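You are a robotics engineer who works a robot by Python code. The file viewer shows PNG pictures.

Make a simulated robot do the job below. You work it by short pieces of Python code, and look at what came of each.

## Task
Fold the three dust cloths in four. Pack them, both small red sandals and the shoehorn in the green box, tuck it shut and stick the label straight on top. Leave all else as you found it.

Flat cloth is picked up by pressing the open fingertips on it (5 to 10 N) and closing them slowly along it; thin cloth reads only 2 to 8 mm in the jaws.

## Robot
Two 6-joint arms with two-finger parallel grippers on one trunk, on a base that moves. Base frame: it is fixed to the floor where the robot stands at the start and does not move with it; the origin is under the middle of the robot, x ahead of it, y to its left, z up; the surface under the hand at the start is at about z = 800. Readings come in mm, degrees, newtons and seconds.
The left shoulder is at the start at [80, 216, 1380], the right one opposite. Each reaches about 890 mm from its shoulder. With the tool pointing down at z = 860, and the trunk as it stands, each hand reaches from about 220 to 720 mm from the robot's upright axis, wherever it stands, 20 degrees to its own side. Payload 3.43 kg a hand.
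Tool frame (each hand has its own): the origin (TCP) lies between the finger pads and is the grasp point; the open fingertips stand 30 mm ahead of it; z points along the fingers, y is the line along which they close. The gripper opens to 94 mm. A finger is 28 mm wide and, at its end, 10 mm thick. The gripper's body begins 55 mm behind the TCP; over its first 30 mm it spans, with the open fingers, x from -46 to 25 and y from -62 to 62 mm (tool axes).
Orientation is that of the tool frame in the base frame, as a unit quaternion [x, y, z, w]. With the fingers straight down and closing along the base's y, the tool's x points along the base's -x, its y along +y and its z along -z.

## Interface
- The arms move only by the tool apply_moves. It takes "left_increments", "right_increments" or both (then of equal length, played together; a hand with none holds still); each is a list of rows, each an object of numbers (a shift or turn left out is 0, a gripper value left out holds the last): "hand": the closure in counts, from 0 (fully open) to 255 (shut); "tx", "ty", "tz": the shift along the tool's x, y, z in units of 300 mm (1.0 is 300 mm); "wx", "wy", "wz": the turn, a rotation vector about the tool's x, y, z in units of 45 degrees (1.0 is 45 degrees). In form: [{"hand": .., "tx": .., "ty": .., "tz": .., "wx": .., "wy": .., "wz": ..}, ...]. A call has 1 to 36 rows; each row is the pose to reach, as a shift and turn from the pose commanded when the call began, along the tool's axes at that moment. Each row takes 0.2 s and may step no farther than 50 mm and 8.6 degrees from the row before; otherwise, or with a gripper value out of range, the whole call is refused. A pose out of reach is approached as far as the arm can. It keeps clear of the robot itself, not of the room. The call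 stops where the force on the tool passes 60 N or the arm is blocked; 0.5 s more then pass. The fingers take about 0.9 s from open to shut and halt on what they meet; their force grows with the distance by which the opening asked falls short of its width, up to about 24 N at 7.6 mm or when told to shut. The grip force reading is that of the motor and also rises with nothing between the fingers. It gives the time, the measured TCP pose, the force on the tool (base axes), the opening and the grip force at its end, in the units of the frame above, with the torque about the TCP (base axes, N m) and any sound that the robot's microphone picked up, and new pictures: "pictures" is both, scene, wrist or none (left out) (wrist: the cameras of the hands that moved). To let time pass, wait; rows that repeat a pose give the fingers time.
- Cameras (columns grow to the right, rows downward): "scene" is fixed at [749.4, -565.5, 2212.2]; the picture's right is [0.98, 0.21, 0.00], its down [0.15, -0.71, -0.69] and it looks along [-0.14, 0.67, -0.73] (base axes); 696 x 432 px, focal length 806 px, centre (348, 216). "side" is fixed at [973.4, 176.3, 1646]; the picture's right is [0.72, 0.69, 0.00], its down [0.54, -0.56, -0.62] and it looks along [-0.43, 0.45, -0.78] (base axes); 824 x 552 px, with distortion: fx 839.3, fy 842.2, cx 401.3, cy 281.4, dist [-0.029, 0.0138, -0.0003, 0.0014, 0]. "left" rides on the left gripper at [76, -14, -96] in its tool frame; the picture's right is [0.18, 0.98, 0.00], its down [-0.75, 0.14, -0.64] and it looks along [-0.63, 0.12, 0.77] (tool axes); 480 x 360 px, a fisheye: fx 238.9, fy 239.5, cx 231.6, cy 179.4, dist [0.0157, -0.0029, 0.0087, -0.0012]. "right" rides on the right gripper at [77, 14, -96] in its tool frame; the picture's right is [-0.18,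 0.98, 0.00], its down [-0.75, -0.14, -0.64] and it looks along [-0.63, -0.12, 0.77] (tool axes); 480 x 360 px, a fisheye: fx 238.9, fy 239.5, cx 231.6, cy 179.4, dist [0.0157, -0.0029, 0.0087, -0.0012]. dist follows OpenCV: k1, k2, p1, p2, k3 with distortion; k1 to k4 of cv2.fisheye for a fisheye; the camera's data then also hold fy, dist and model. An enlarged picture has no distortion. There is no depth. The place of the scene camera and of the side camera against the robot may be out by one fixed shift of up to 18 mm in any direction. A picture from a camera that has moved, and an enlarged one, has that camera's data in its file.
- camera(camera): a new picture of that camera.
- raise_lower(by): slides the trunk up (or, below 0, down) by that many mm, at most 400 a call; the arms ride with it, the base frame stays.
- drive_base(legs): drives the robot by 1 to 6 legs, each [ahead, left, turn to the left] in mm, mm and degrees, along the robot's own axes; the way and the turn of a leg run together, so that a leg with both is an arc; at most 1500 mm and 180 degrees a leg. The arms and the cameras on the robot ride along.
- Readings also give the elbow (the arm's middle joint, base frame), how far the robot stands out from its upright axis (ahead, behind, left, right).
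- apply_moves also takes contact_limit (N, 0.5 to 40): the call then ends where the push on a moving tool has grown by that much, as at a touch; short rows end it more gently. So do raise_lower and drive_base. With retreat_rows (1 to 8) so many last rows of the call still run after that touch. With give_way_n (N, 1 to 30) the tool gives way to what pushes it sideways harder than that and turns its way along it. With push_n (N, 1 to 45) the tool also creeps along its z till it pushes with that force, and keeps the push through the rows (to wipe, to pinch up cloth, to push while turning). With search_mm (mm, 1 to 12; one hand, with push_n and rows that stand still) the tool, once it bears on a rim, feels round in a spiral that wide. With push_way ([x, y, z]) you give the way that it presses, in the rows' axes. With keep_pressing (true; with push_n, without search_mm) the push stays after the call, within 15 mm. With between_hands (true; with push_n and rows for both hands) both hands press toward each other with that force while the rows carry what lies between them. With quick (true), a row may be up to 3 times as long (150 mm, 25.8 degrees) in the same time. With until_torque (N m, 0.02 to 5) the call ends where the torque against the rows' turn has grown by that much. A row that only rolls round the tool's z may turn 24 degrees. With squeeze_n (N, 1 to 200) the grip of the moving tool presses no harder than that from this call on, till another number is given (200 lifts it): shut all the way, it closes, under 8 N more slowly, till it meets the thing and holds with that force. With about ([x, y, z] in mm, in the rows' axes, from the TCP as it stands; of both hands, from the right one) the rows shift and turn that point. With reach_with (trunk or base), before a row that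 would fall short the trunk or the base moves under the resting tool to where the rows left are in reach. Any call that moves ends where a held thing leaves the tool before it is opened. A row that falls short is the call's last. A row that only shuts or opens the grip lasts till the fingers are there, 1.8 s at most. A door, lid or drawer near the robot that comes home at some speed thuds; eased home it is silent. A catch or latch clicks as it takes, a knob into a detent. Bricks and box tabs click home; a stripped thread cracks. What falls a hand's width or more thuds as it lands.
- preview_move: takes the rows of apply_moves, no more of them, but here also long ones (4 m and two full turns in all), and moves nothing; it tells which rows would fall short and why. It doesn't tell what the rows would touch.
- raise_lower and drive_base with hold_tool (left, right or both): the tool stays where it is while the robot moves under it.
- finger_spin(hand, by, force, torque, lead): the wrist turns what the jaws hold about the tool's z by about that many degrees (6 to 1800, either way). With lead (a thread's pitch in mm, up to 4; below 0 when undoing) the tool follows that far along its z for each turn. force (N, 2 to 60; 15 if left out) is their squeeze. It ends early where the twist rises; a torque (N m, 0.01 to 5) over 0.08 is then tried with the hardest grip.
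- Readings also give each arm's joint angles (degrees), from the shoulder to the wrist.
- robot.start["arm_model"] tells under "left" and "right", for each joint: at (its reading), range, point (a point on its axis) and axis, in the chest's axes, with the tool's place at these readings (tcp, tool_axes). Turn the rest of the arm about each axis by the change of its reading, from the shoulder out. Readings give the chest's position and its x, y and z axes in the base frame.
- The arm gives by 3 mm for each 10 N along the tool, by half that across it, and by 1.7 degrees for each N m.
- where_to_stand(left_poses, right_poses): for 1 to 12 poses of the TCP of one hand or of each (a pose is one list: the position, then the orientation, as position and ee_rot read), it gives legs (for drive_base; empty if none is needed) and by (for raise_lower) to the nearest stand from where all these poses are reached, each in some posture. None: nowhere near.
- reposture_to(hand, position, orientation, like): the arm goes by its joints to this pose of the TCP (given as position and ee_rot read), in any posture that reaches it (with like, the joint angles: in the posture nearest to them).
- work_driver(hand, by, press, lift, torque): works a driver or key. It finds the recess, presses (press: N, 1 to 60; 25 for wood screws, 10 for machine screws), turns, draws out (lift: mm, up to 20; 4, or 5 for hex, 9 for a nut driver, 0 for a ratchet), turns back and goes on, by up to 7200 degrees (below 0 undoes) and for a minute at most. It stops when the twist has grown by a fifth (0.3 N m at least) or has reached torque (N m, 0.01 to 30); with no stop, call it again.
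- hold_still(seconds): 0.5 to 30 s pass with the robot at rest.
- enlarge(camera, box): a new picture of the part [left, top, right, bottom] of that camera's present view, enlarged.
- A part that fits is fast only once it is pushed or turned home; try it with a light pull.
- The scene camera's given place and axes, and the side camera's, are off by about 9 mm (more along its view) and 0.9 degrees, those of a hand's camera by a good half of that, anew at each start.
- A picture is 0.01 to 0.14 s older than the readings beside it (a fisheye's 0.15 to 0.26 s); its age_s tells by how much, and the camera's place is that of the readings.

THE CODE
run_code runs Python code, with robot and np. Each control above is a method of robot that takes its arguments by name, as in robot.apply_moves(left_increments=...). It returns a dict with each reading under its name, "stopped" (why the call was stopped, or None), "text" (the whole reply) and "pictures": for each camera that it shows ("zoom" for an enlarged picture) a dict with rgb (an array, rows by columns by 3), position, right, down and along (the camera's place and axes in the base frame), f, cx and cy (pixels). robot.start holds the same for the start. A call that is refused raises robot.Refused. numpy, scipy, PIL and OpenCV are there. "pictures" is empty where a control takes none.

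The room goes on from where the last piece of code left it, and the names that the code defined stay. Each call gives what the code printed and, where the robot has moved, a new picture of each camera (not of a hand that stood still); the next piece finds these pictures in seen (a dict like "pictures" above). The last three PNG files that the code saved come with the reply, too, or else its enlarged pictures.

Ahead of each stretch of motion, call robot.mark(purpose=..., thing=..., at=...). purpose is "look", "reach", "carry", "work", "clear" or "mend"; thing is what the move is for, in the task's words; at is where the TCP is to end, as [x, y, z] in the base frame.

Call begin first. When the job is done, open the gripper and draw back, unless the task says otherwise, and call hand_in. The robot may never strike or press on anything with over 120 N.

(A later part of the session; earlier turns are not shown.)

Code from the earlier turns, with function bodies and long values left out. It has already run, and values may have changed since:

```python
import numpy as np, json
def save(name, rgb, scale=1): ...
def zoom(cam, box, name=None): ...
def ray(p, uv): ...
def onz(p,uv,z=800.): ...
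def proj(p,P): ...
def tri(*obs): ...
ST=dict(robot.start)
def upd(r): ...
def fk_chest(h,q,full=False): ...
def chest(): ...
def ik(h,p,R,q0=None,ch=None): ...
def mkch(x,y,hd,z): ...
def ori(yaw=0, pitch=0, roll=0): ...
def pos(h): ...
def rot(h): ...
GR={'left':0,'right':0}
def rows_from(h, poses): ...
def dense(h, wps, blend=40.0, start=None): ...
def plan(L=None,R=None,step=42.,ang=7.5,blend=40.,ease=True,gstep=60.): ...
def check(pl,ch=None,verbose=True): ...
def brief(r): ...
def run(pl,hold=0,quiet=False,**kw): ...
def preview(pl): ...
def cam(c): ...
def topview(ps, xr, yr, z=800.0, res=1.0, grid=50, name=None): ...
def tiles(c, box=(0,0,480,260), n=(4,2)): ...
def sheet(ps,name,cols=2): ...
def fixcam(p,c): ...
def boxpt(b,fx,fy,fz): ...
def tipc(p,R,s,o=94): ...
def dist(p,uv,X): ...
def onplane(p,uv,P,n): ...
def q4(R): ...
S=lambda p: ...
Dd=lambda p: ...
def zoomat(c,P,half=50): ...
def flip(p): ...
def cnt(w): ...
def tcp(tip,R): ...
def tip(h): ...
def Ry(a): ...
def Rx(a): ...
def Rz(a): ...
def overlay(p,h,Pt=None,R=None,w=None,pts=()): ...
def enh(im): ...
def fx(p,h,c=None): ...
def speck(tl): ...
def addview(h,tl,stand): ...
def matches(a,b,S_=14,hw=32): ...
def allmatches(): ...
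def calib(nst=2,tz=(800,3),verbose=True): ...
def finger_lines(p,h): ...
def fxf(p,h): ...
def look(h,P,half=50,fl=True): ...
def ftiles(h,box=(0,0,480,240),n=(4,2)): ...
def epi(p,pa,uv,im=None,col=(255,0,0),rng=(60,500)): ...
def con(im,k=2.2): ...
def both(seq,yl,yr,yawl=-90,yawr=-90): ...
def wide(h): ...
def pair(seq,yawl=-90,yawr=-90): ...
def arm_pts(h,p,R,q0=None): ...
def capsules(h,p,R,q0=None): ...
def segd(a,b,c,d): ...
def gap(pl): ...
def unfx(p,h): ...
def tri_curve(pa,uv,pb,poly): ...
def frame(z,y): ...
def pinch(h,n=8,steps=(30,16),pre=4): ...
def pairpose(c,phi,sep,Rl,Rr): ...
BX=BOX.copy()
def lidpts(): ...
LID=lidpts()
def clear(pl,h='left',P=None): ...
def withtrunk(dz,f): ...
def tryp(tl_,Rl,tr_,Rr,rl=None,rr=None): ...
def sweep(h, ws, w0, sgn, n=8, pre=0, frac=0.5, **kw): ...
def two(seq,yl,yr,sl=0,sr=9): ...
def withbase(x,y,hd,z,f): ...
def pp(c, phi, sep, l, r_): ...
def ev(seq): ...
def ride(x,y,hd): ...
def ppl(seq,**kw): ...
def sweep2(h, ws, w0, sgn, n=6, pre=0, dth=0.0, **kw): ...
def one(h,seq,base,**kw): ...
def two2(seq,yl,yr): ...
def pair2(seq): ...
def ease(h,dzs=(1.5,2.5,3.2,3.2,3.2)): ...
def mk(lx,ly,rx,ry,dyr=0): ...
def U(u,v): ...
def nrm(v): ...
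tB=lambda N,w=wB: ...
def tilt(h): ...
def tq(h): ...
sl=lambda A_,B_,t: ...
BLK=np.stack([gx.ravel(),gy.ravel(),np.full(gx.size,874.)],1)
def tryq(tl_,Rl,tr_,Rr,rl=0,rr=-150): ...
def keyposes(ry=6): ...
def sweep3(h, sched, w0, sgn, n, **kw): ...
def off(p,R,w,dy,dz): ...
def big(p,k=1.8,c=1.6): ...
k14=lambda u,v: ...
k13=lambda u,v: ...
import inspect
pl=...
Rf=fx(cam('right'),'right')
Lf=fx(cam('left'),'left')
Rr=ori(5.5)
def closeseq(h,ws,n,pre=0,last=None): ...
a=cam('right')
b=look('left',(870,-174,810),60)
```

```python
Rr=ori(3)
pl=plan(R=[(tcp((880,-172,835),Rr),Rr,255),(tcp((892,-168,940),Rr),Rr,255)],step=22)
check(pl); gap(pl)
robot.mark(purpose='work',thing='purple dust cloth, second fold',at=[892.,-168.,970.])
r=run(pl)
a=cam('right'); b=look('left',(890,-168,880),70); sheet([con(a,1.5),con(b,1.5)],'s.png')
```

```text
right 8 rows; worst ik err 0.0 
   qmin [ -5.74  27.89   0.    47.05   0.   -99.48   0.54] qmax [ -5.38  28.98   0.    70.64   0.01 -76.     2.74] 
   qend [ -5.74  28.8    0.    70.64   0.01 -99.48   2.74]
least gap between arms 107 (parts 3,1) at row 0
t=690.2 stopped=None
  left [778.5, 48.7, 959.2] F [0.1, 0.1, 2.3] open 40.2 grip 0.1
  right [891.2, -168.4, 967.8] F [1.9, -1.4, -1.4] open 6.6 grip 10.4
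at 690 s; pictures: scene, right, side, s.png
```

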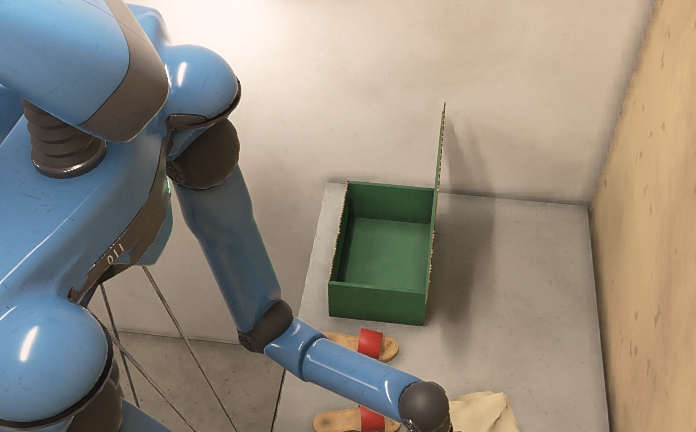

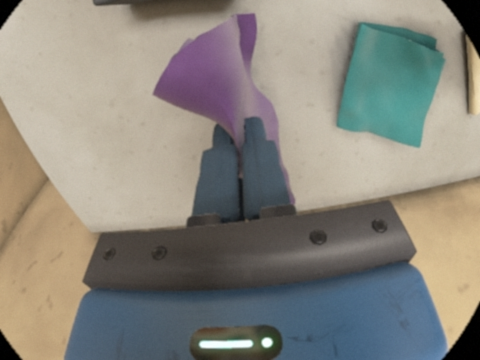

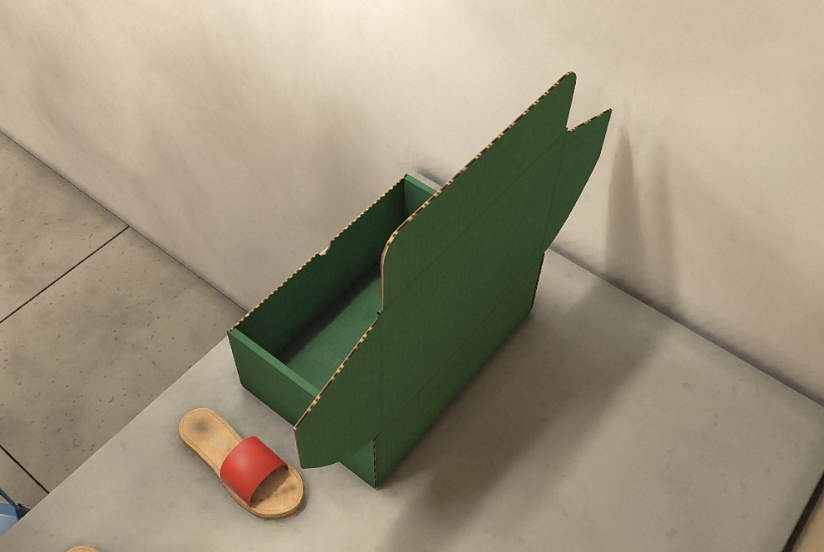

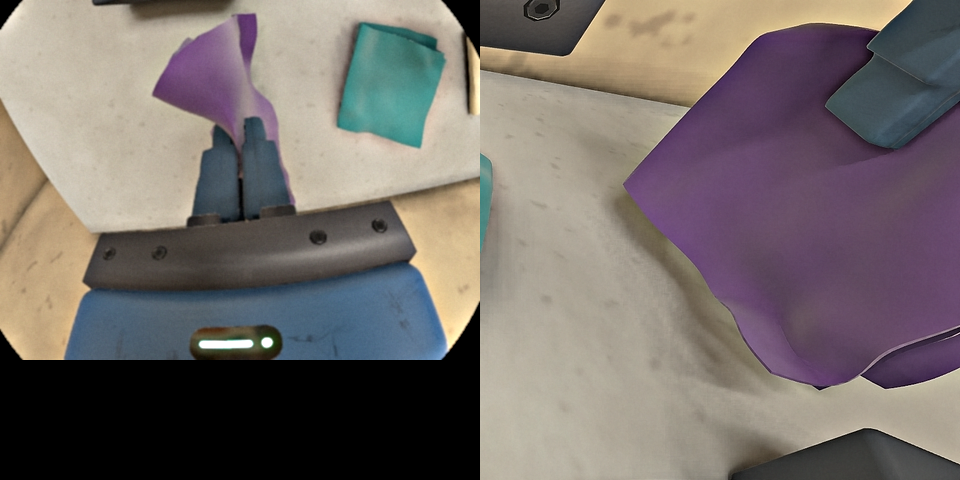

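```python
Lc=cam('left'); b=look('left',(880,-190,880),85); a=look('right',(870,-175,900),100)
sheet([con(a,1.5),con(b,1.5),con(Lc,1.3)],'s.png')
```

```text
at 691 s; pictures: s.png
```

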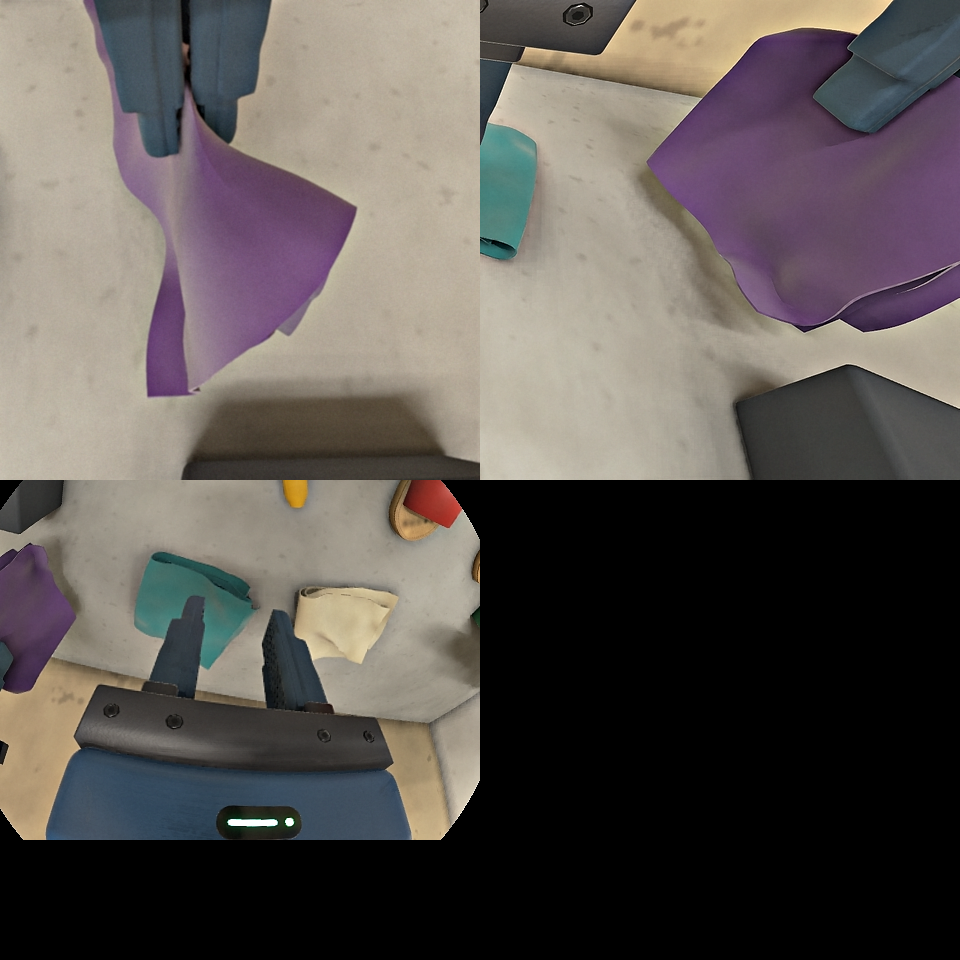

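```python
def layseq(x,y0,yaw,zf=819,lean=(12,18,24,29,32),sg=1,hang=95):
    out=[]
    for (dy,dz),ln in zip([(1.03,1.0),(.93,.80),(.68,.63),(.37,.34),(-.03,0)],lean):
        R=Rz(yaw)@Rx(sg*ln)@ori(0); P=np.array([x,y0,zf])+Rz(yaw)@np.array([0,sg*dy*hang,dz*(hang+4)])
        out.append((tcp(P,R),R,255))
    return out
sq=layseq(888,-172,0)
R0=Rx(6)@ori(1)
pl=plan(R=[(tcp((890,-85,932),R0),R0,255)]+sq,step=17,blend=25)
check(pl); gap(pl); clear(pl,'right',BLK)
```

```text
right 16 rows; worst ik err 1.0 
   qmin [-11.39  28.34   0.    12.47   0.64 -99.34 -25.7 ] qmax [  8.6   44.15   0.    70.13  34.86 -66.31  11.49] 
   qend [  8.6   44.15   0.    12.47  34.86 -66.31 -25.7 ]
least gap between arms 45 (parts 3,6) at row 5
right arm to obstacle: 46 (part 6, row 15)
at 691 s; pictures: none, as the robot has not moved
```

```python
sq=layseq(878,-172,0,lean=(11,16,22,26,29))
pl=plan(R=[(tcp((884,-92,932),R0),R0,255)]+sq,step=17,blend=25)
ok=check(pl); g_=gap(pl); clear(pl,'right',BLK)
assert ok and g_>25
robot.mark(purpose='work',thing='purple dust cloth, second fold',at=[float(v) for v in pl['right'][-1][0]])
r=run(pl)
a=look('right',(860,-160,810),120); b=look('left',(878,-140,810),70); sheet([con(a,1.5),con(b,1.5)],'s.png')
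```

```text
right 16 rows; worst ik err 0.0 
   qmin [-11.24  26.29   0.    33.67   0.69 -99.41 -17.6 ] qmax [  7.61  34.05   0.    70.34  29.95 -74.21  11.88] 
   qend [  7.61  34.05   0.    33.67  29.95 -74.21 -17.6 ]
least gap between arms 44 (parts 3,6) at row 5
right arm to obstacle: 47 (part 6, row 15)
t=695.2 stopped=None
  left [778.5, 48.8, 959.1] F [0.6, -0.3, 1.9] open 40.2 grip 0.1
  right [878.1, -189.5, 844.7] F [0.6, -0.8, -0.1] open 6.6 grip 10.2
at 695 s; pictures: scene, right, side, s.png
```

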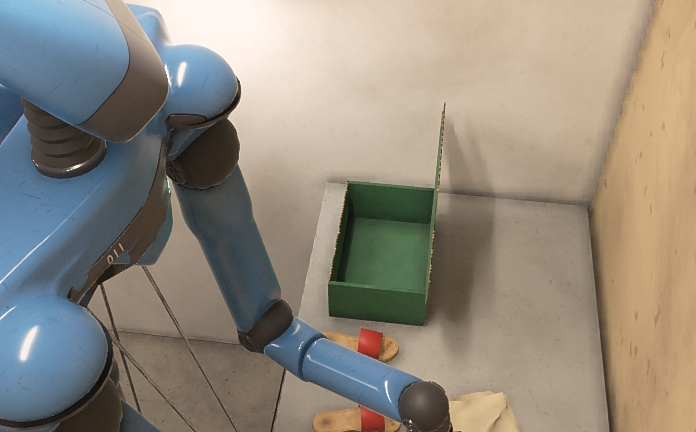

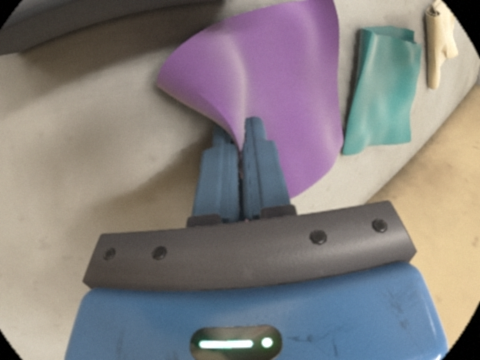

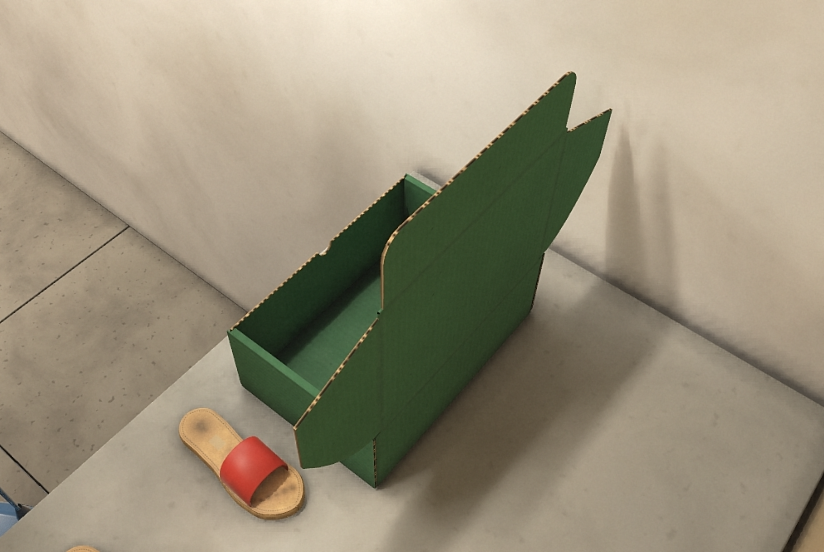

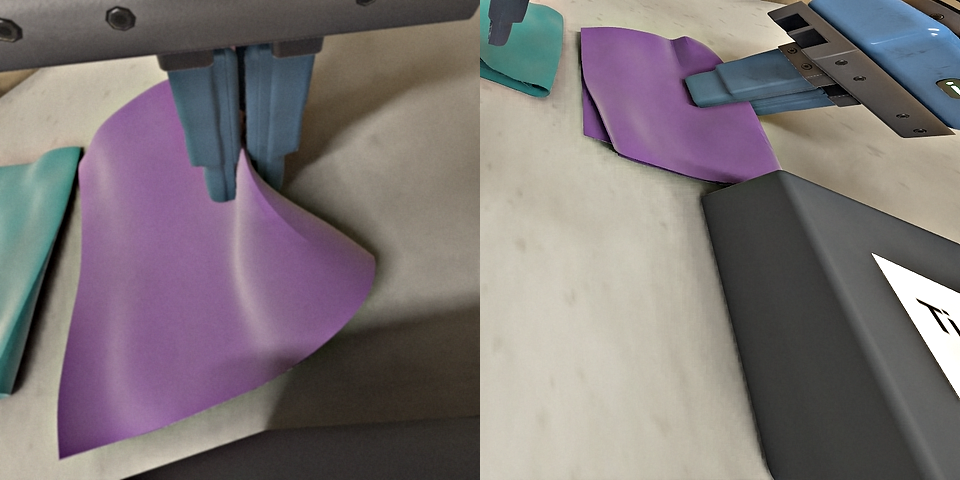

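```python
t0=tip('right'); R1=rot('right')
seq=[(0,0,14,29),(-6,1,24,29),(-18,4,34,29),(-32,13,40,27),(-44,32,40,22),(-50,56,44,16),(-48,78,50,10),(-42,92,56,6)]
pl={'right':[(tcp(t0+[0,dy,dz],Rx(ln)@ori(0)),Rx(ln)@ori(0),cnt(w)) for dy,dz,w,ln in seq]}
ok=check(pl); clear(pl,'right',BLK); assert ok
robot.mark(purpose='clear',thing='purple dust cloth',at=[float(v) for v in pl['right'][-1][0]])
r=run(pl)
Rf=fx(cam('right'),'right')
topview([Rf],(760,1020),(-300,120),z=806,res=.5,grid=20,name='t.png');
a=look('right',(870,-150,810),85); b=look('left',(860,-130,810),50); sheet([con(a,1.5),con(b,1.5)],'s.png')
```

```text
right 8 rows; worst ik err 0.0 
   qmin [  2.31  25.62   0.    33.09   6.03 -96.2  -19.07] qmax [ 10.32  34.5    0.    70.37  30.   -73.93  -1.68] 
   qend [  2.31  25.62   0.    70.37   6.03 -96.2   -1.68]
right arm to obstacle: 47 (part 6, row 0)
t=697.4 stopped=None
  left [778.6, 48.5, 959.2] F [0.2, -1.4, 1.4] open 40.2 grip 0.1
  right [879.3, -219.9, 940.6] F [-0.1, 0.0, -0.6] open 55.5 grip 0.0
at 697 s; pictures: scene, right, side, t.png, s.png
```

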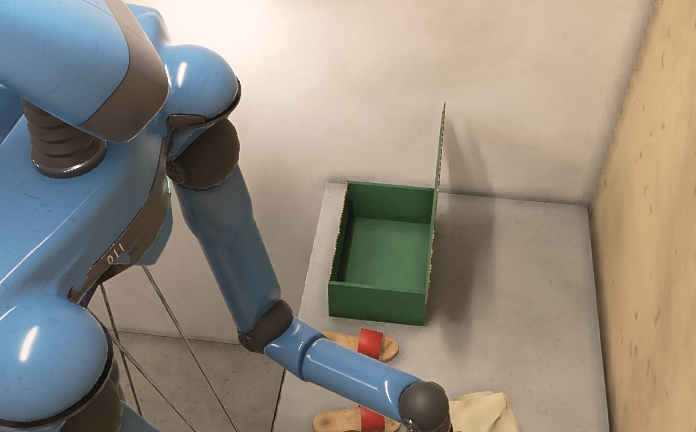

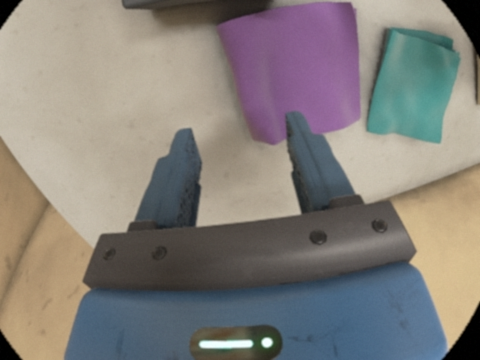

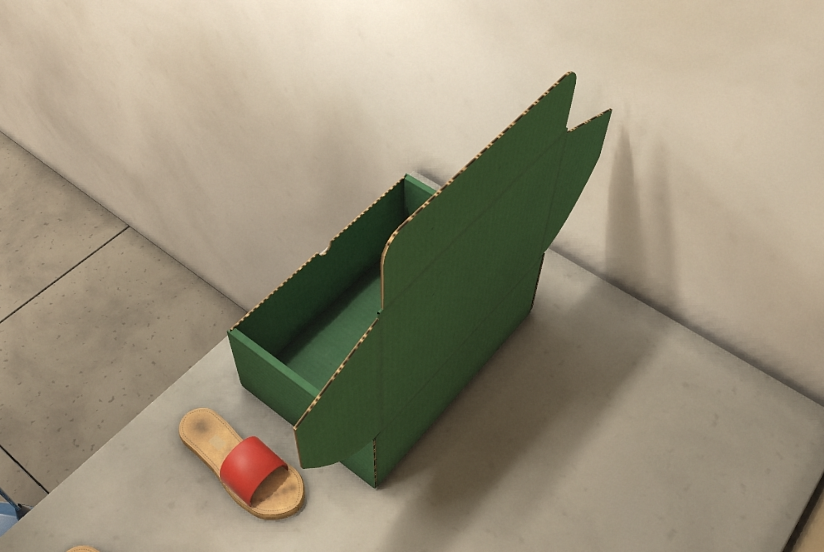

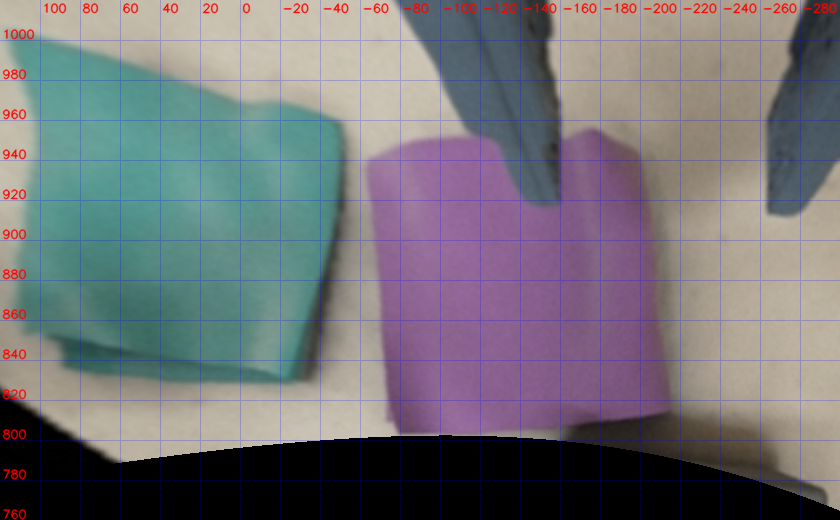

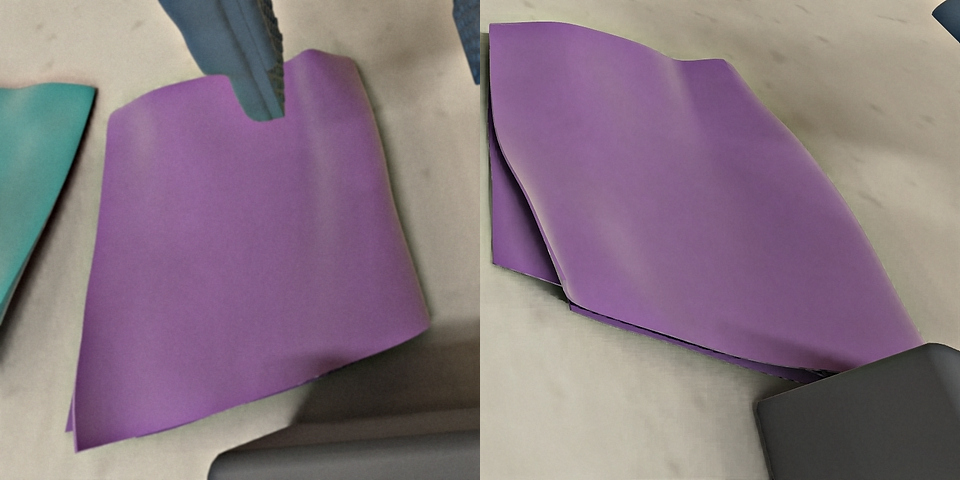

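```python
b=look('left',(850,-75,810),32); c=look('left',(900,30,805),70); d=look('left',(860,225,805),60); e=look('left',(830,-150,805),32)
sheet([con(b,1.6),con(e,1.6),con(c,1.6),con(d,1.6)],'s.png')
```

```text
at 697 s; pictures: s.png
```

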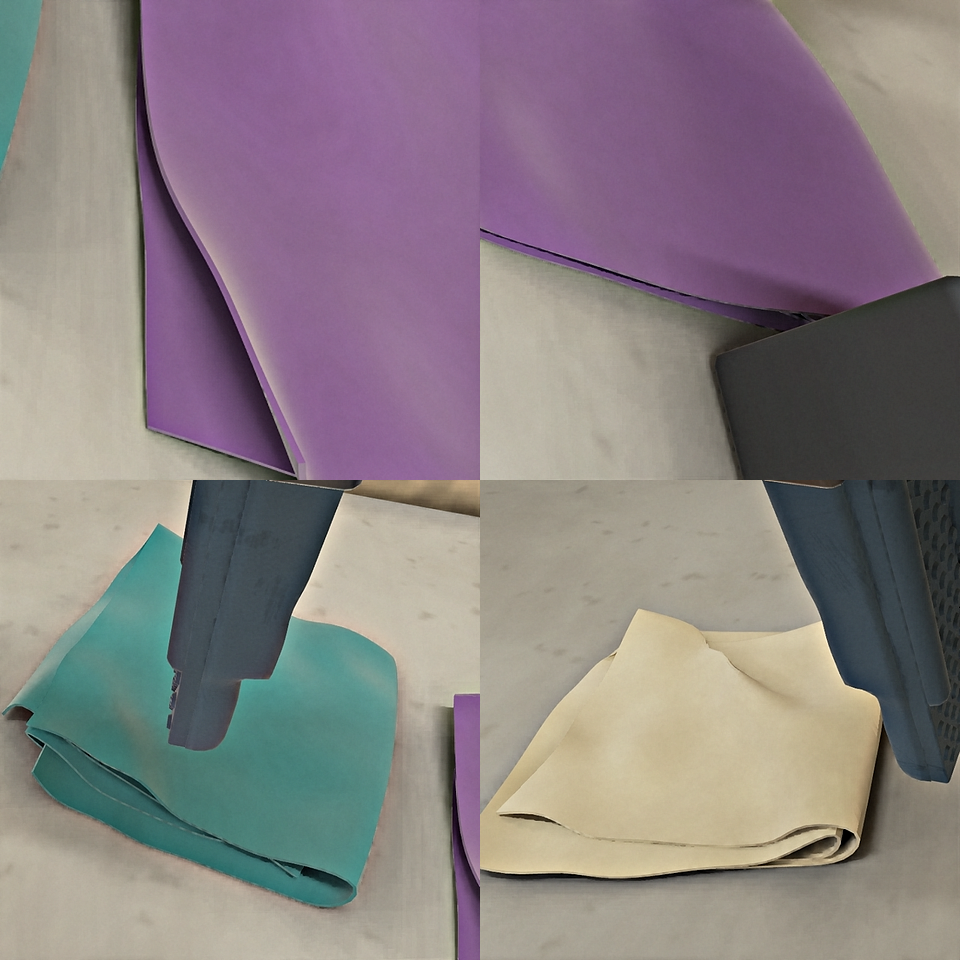

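```python
def edgepose(E,yaw,d=38,w0=52,th=3.,z=806.):
    # E: middle of the closed edge; the packet lies toward the yawed +y
    R=Rz(yaw)@Rx(th)@ori(0); piv=np.array([E[0],E[1],z])+Rz(yaw)@np.array([0,d,0]); return piv-R@np.array([0,w0/2,0]),R
t_,Rr=edgepose((878,-207.5),6.5,z=809)
print(t_)
pl=plan(R=[(tcp(t_+[0,-3,30],Rr),Rr,cnt(52)),(tcp(t_,Rr),Rr,cnt(52))],step=26)
check(pl); clear(pl,'right',BLK)
```

```text
[ 876.64 -195.54  807.64]
right 6 rows; worst ik err 0.0 
   qmin [ -1.49  25.83   0.    44.5    2.99 -94.44  -5.89] qmax [  1.7   29.95   0.    68.3    5.34 -74.73  -2.42] 
   qend [ -1.49  29.95   0.    44.5    3.08 -74.73  -5.83]
right arm to obstacle: 46 (part 6, row 5)
at 697 s; pictures: none, as the robot has not moved
```

```python
robot.mark(purpose='reach',thing='purple dust cloth, folded edge',at=[float(v) for v in pl['right'][-1][0]])
run(pl,quiet=True)
print(tilt('right'))
r=sweep3('right',[(52,3.),(52,3.),(52,3.),(46,3.2),(40,3.6),(34,4.1),(28,4.8)],52,1,9)
a=look('right',(860,-195,810),55); b=look('left',(860,-190,810),40); sheet([con(a,1.5),con(b,1.5)],'s.png')
```

```text
2.9812790808683283
t=700.7 stopped=None
  left [777.7, 48.3, 959.7] F [1.0, -0.3, 0.8] open 40.2 grip 0.1
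  right [876.2, -185.9, 832.6] F [1.2, -4.4, 6.6] open 25.8 grip 0.0
  tip [ 875.94 -183.45  802.7 ] tilt 4.7 [-0.49  0.05  0.38]
at 701 s; pictures: scene, right, side, s.png
```

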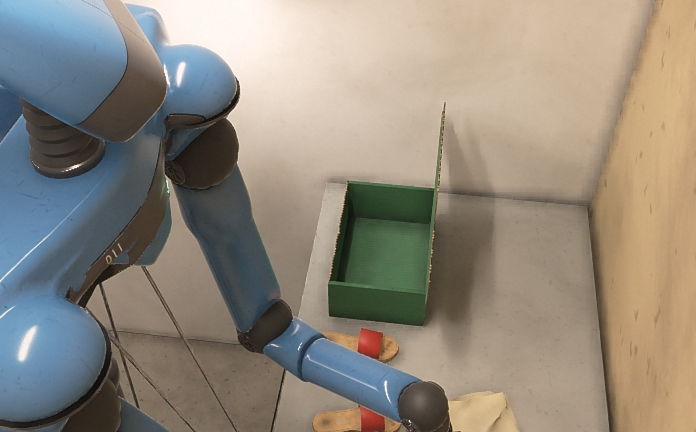

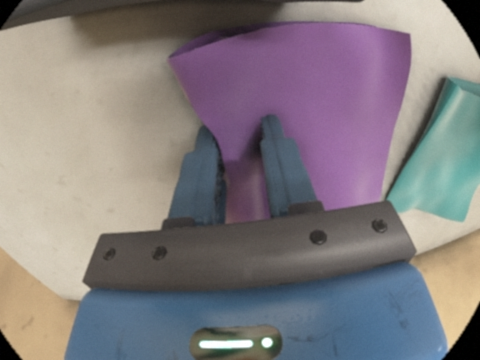

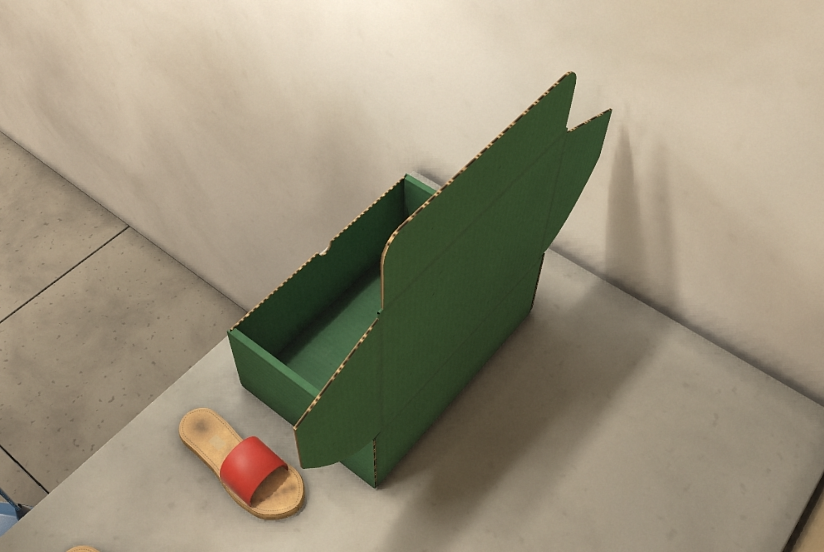

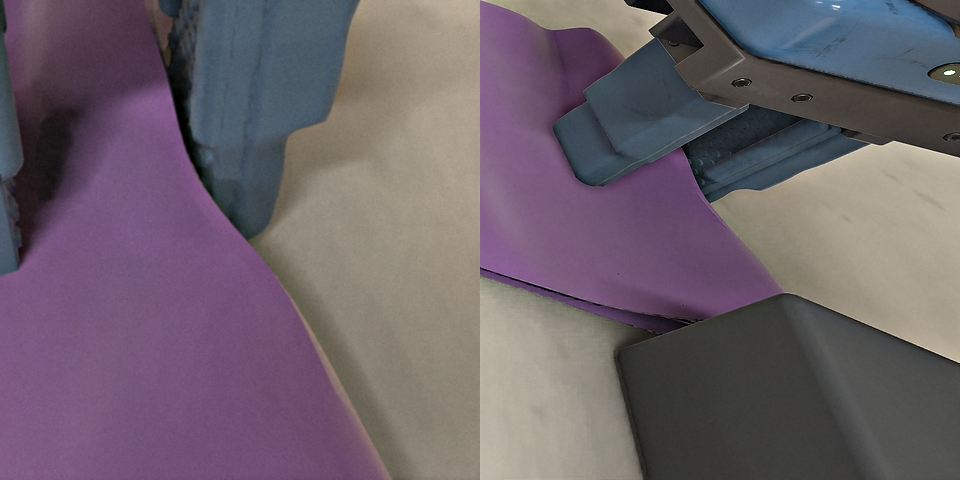

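```python
r=sweep3('right',[(20,5.5),(14,6.5),(9,7.5)],26,1,8)
r=upd(robot.apply_moves(right_increments=[dict(tx=0.,hand=255)],push_n=5)); GR['right']=255; brief(r)
a=look('right',(850,-180,815),70); b=look('left',(860,-180,810),45); sheet([con(a,1.5),con(b,1.5)],'s.png')
```

```text
t=702.0 stopped=stopped in row 3 (right hand): the held thing left the tool; the commanded pose is now the measured one
  left [778.5, 48.9, 959.2] F [1.4, 0.0, 1.3] open 40.2 grip 0.1
  right [876.5, -179.2, 833.4] F [0.0, -2.4, 2.5] open 7.2 grip 1.3
  tip [ 876.04 -175.27  803.66] tilt 7.58 [-0.21 -0.19  0.27]
t=702.9 stopped=None
  left [777.9, 48.8, 959.5] F [1.4, 0.0, 1.4] open 40.2 grip 0.1
  right [876.5, -179.4, 833.2] F [-0.1, -1.5, 5.6] open 6.3 grip 23.9
at 703 s; pictures: scene, right, side, s.png
```

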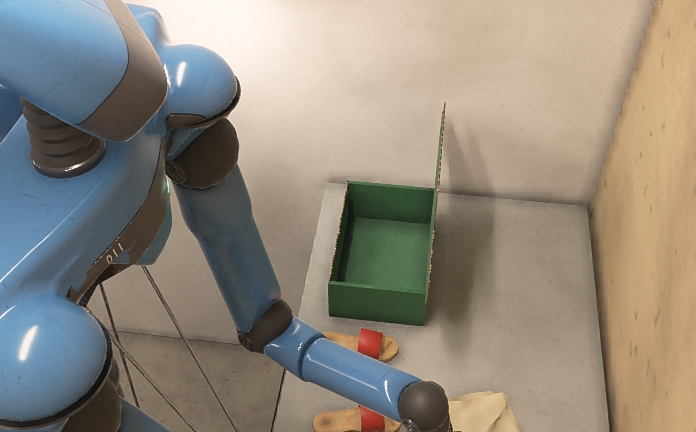

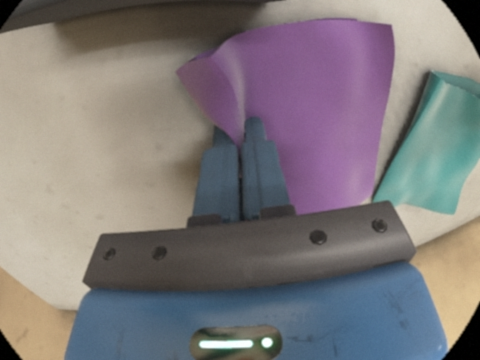

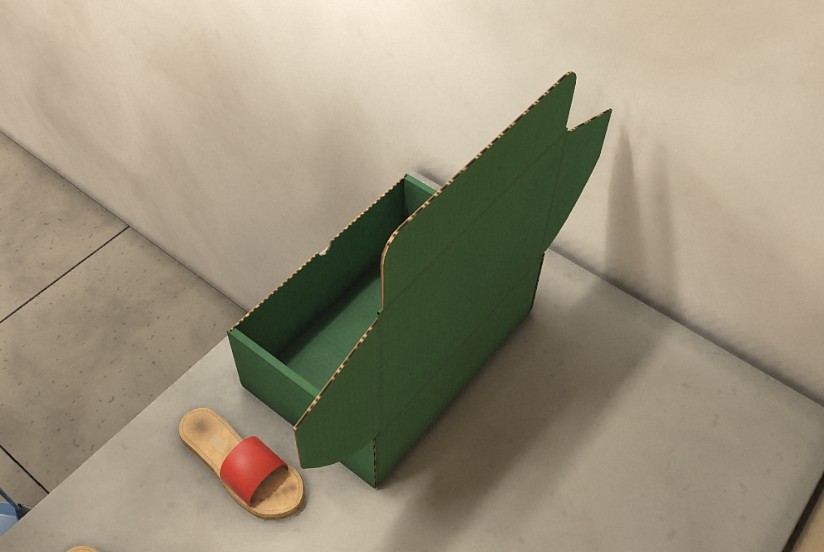

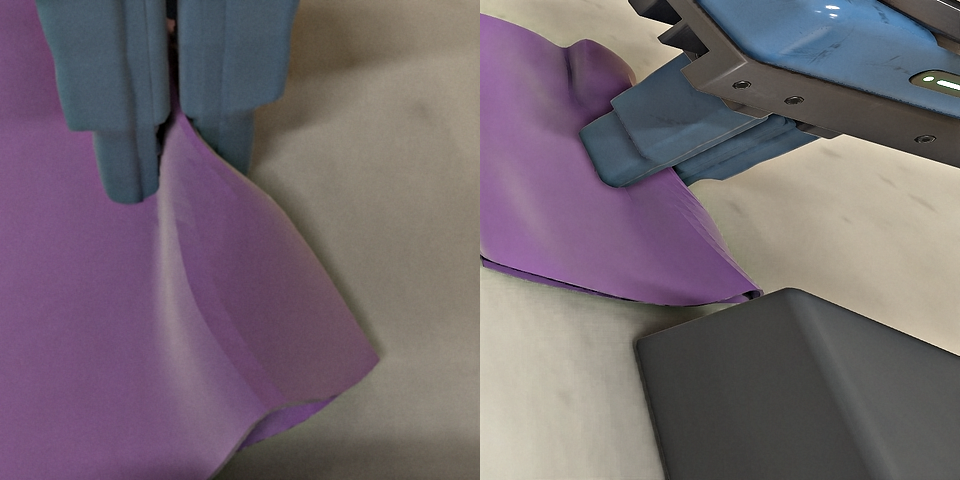

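```python
for k,v in ST.items():
    if k!='text': print(k,v)
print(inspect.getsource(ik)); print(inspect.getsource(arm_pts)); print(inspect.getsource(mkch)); print(BX); print(LID.min(0),LID.max(0),len(LID))
for j in robot.start['arm_model']['left']['joints'] if 'joints' in robot.start['arm_model']['left'] else [robot.start['arm_model']['left']]: print(j)
```

```text
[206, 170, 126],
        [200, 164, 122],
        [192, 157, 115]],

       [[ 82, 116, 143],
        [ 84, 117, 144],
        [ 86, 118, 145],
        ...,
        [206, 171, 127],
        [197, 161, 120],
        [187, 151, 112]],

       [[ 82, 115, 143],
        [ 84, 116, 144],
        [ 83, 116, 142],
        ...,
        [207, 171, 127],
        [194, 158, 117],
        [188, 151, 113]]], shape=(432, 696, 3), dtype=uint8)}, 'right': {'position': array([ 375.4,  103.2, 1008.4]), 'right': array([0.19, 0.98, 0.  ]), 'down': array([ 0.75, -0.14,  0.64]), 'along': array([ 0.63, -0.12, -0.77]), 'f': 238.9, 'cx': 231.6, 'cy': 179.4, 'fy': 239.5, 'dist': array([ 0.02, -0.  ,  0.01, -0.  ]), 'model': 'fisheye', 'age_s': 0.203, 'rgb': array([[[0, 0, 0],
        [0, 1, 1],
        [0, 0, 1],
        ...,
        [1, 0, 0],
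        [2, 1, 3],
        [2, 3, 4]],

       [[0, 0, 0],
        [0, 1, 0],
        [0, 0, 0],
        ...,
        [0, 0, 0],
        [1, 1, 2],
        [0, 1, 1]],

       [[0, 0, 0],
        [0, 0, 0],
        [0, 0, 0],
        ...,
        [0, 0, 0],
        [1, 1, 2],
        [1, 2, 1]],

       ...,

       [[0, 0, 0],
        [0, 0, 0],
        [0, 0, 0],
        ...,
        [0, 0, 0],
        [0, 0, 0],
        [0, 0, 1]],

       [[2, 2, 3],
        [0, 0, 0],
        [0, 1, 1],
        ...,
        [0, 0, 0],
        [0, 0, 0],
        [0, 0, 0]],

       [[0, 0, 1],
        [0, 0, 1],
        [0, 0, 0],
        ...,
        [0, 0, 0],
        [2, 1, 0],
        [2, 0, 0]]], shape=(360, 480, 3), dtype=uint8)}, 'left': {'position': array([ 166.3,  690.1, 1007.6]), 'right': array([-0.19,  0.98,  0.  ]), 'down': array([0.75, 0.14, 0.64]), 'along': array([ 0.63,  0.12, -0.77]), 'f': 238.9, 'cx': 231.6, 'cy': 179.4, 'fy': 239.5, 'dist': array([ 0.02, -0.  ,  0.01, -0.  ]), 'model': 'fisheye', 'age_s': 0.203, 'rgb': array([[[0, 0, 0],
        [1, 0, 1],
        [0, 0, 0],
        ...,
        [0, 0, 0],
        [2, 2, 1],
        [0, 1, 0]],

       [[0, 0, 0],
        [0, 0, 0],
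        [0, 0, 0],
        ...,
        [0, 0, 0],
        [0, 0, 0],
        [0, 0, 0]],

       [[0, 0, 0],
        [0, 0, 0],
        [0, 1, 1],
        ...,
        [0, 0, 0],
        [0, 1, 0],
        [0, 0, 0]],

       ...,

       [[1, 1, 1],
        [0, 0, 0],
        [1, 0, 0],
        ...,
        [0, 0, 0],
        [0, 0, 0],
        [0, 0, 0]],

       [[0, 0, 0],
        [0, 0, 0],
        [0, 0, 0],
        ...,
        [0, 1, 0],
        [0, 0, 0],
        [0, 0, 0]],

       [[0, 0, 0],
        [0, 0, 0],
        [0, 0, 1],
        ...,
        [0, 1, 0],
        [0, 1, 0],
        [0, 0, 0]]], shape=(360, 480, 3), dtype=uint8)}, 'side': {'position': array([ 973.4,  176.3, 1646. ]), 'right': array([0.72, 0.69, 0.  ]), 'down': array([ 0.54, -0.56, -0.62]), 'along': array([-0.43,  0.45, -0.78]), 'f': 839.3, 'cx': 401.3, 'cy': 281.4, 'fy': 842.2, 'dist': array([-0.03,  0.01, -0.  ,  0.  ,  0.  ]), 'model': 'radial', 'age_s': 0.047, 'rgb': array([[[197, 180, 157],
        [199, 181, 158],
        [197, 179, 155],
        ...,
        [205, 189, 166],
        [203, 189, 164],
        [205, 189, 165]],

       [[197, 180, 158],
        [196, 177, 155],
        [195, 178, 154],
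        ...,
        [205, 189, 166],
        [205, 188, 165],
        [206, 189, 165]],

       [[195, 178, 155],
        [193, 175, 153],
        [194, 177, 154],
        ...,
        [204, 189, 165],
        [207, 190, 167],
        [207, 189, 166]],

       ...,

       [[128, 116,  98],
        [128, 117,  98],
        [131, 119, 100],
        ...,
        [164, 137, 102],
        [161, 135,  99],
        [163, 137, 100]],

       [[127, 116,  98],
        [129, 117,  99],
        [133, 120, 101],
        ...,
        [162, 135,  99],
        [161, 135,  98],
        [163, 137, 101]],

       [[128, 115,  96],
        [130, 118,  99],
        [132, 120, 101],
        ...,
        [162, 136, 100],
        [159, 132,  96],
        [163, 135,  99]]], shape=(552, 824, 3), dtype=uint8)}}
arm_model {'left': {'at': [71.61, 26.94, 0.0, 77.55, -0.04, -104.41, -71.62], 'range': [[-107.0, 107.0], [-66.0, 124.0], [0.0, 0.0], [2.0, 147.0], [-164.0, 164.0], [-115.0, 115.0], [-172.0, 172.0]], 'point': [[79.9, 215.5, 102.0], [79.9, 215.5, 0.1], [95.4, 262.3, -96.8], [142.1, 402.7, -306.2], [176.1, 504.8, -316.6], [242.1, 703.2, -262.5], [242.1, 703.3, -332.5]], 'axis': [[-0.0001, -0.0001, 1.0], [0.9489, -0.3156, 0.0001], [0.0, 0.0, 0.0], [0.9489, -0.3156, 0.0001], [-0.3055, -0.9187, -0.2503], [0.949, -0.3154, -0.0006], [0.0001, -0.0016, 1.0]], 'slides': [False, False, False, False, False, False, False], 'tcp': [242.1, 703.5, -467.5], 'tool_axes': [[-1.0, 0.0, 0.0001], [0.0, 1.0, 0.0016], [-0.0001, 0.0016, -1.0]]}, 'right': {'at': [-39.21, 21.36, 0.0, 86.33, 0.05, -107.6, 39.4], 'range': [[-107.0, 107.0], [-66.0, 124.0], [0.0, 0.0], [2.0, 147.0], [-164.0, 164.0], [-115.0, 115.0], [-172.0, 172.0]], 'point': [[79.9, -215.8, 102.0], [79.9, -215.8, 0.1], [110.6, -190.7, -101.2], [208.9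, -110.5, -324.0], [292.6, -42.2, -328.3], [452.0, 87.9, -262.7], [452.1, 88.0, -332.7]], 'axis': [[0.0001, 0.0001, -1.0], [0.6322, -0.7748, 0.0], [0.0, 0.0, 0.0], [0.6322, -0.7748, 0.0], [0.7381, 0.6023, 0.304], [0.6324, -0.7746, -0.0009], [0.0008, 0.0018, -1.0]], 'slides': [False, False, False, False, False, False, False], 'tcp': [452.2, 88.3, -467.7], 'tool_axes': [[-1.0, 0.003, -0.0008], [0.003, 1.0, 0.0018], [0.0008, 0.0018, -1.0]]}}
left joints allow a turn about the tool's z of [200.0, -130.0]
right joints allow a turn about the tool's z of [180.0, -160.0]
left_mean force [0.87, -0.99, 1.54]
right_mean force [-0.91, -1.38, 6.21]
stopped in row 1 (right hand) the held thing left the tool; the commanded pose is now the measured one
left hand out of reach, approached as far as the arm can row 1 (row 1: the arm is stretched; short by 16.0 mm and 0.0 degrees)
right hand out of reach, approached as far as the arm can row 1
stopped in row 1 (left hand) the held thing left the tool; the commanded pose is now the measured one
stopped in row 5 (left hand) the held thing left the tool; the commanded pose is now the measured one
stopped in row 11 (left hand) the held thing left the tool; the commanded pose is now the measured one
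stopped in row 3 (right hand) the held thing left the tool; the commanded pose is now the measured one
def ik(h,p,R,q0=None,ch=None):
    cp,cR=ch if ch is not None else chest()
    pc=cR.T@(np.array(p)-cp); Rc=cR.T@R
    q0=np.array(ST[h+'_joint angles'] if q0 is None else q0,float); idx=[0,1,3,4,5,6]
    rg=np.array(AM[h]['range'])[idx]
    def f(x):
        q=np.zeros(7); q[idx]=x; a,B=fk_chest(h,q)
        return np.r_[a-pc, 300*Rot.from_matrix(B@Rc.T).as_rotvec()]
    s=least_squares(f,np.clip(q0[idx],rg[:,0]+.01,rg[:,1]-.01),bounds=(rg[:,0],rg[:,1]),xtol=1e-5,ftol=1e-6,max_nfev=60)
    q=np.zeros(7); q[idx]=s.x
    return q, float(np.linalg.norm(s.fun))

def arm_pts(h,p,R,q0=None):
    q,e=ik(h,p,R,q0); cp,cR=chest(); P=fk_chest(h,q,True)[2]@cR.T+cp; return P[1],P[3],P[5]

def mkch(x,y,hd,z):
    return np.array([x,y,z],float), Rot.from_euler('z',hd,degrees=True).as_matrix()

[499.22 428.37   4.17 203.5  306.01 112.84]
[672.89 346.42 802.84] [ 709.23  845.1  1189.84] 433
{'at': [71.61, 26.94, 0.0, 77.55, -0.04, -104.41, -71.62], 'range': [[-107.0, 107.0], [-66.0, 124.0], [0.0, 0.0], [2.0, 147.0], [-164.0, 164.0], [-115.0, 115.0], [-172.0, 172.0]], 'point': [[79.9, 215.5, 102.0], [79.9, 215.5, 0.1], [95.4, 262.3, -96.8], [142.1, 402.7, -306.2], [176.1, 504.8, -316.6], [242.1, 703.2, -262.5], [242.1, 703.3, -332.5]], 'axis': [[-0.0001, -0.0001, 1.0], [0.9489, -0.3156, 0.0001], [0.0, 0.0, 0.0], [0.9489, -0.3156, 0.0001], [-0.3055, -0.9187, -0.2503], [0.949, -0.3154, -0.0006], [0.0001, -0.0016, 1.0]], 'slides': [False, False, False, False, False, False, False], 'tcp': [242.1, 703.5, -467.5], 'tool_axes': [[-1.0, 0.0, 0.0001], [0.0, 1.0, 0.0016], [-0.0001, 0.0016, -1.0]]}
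at 703 s; pictures: none, as the robot has not moved
```

```python
print(r['text'][:1800])
print([k for k in r if k!='pictures'])
S_=S(cam('scene')) if callable(S) else None
print(type(S),type(Dd))
```

```text
clock: 702.9
left_position: [777.9, 48.8, 959.5]
left_ee_rot: [-0.087, 0.991, 0.009, 0.106]
left_force: [1.4, 0.0, 1.4]
left_wrist_torque: [-0.04, 0.24, -0.18]
left_opening: 40.2
left_grip_force: 0.1
left_joint angles: [-24.8, 8.3, 0.0, 98.1, -7.0, -96.3, 33.4]
left_elbow: [450.0, 173.0, 1106.0]
right_position: [876.5, -179.4, 833.2]
right_ee_rot: [-0.057, 0.996, 0.066, -0.004]
right_force: [-0.1, -1.5, 5.6]
right_wrist_torque: [0.1, -0.11, -0.32]
right_opening: 6.3
right_grip_force: 23.9
right_joint angles: [-1.6, 31.4, 0.0, 40.8, 8.0, -73.0, -7.3]
right_elbow: [589.0, -215.0, 1169.0]
right joints allow a turn about the tool's z of: [180.0, -160.0]
trunk travel left (down, up): [-790.0, 50.0]
robot x, y, heading: [287.5, -6.6, 0.0]
stands out: [640.0, 400.0, 340.0, 360.0]
chest position: [288.3, -5.0, 1458.8]
chest axes: [[1.0, -0.0001, 0.0005], [0.0001, 1.0, -0.0001], [-0.0005, 0.0001, 1.0]]
['stopped', 'text', 'clock', 'left_position', 'left_ee_rot', 'left_force', 'left_wrist_torque', 'left_opening', 'left_grip_force', 'left_joint angles', 'left_elbow', 'right_position', 'right_ee_rot', 'right_force', 'right_wrist_torque', 'right_opening', 'right_grip_force', 'right_joint angles', 'right_elbow', "right joints allow a turn about the tool's z of", 'trunk travel left (down, up)', 'robot x, y, heading', 'stands out', 'chest position', 'chest axes']
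<class 'function'> <class 'function'>
at 703 s; pictures: none, as the robot has not moved
```

```python
sc=S(cam('scene')); sd=Dd(cam('side'))
for uv in [(328,183),(590,205),(276,425),(607,430)]: print('scene',uv,onz(sc,uv,800))
for uv in [(100,332),(270,346)]: print('scene floor',uv,onz(sc,uv,0))
for uv in [(553,248),(822,407),(228,337),(2,540)]: print('side',uv,onz(sd,uv,800))
path=[((896,-25,803),Rx(4)@ori(-8)),((880,185,803),Rz(28)@Rx(4)@ori(0)),((800,100,975),Rx(12)@ori(0)),((630,240,1000),Rx(25)@ori(0)),((598,360,1040),Rx(32)@ori(4)),((595,520,1040),Rx(28)@ori(4)),((590,690,1030),Rx(20)@ori(4)),((590,695,920),Rx(14)@ori(4)),((598,600,822),Rx(29)@ori(4))]
def testpath(h,path,q0):
    q=np.array(q0,float); out=[]
    for t_,R0 in path:
        q,e=ik(h,tcp(t_,R0),R0,q); out.append('e%.0f q1 %.0f q2 %.0f q4 %.0f q5 %.0f q6 %.0f q7 %.0f'%(e,q[0],q[1],q[3],q[4],q[5],q[6]))
    print('\n'.join(out))
for st in [(268,230,35,1430),(250,260,25,1430)]:
    print(st); withbase(*st,lambda:testpath('right',path,[0,30,0,60,0,-90,0]))
```

```text
scene (328, 183) [402.17 831.72 800.  ]
scene (590, 205) [1043.38  883.21  800.  ]
scene (276, 425) [452.06 158.6  800.  ]
scene (607, 430) [1077.37  276.26  800.  ]
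scene floor (100, 332) [-385.95  785.35    0.  ]
scene floor (270, 346) [183.88 845.12   0.  ]
side (553, 248) [633.22 855.47 800.  ]
side (822, 407) [1008.67  875.26  800.  ]
side (228, 337) [429.09 464.48 800.  ]
side (2, 540) [455.42 137.15 800.  ]
(268, 230, 35, 1430)
e0 q1 53 q2 18 q4 68 q5 4 q6 -87 q7 -10
e0 q1 26 q2 13 q4 74 q5 4 q6 -89 q7 -19
e29 q1 43 q2 -0 q4 118 q5 14 q6 -115 q7 -1
e0 q1 21 q2 -24 q4 145 q5 26 q6 -112 q7 25
e0 q1 -9 q2 -18 q4 146 q5 23 q6 -103 q7 50
e0 q1 -31 q2 6 q4 124 q5 11 q6 -104 q7 67
e0 q1 -40 q2 33 q4 84 q5 5 q6 -97 q7 73
e0 q1 -41 q2 34 q4 62 q5 3 q6 -82 q7 72
e0 q1 -35 q2 9 q4 78 q5 11 q6 -60 q7 63
(250, 260, 25, 1430)
e0 q1 41 q2 26 q4 55 q5 4 q6 -83 q7 -9
e0 q1 16 q2 22 q4 63 q5 4 q6 -86 q7 -20
e23 q1 32 q2 7 q4 110 q5 14 q6 -115 q7 -0
e0 q1 14 q2 -16 q4 139 q5 27 q6 -115 q7 24
e0 q1 -12 q2 -12 q4 141 q5 26 q6 -107 q7 45
e0 q1 -35 q2 8 q4 120 q5 14 q6 -104 q7 62
e0 q1 -46 q2 35 q4 80 q5 6 q6 -95 q7 69
e0 q1 -47 q2 37 q4 57 q5 4 q6 -81 q7 68
e0 q1 -40 q2 13 q4 74 q5 14 q6 -61 q7 57
at 703 s; pictures: none, as the robot has not moved
```

```python
P0=robot.start['pictures']
sheet([P0['left'],P0['right'],P0['scene']],'s.png')
print({k:robot.start[k] for k in ('stands out','robot x, y, heading') if k in robot.start})
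for st in [(200,260,25,1425)]:
    print(st); withbase(*st,lambda:testpath('right',path,[0,30,0,60,0,-90,0]))
```

```text
{'stands out': [500.0, 330.0, 760.0, 310.0], 'robot x, y, heading': [1.9, 1.6, 0.0]}
(200, 260, 25, 1425)
e0 q1 40 q2 39 q4 33 q5 4 q6 -73 q7 -8
e0 q1 17 q2 33 q4 46 q5 4 q6 -79 q7 -21
e15 q1 31 q2 16 q4 100 q5 14 q6 -115 q7 -0
e10 q1 16 q2 -9 q4 133 q5 28 q6 -115 q7 23
e0 q1 -5 q2 -5 q4 135 q5 29 q6 -110 q7 42
e0 q1 -28 q2 13 q4 116 q5 17 q6 -105 q7 57
e0 q1 -41 q2 38 q4 75 q5 8 q6 -94 q7 64
e0 q1 -42 q2 41 q4 50 q5 5 q6 -79 q7 63
e0 q1 -34 q2 17 q4 69 q5 17 q6 -61 q7 50
at 703 s; pictures: s.png
```

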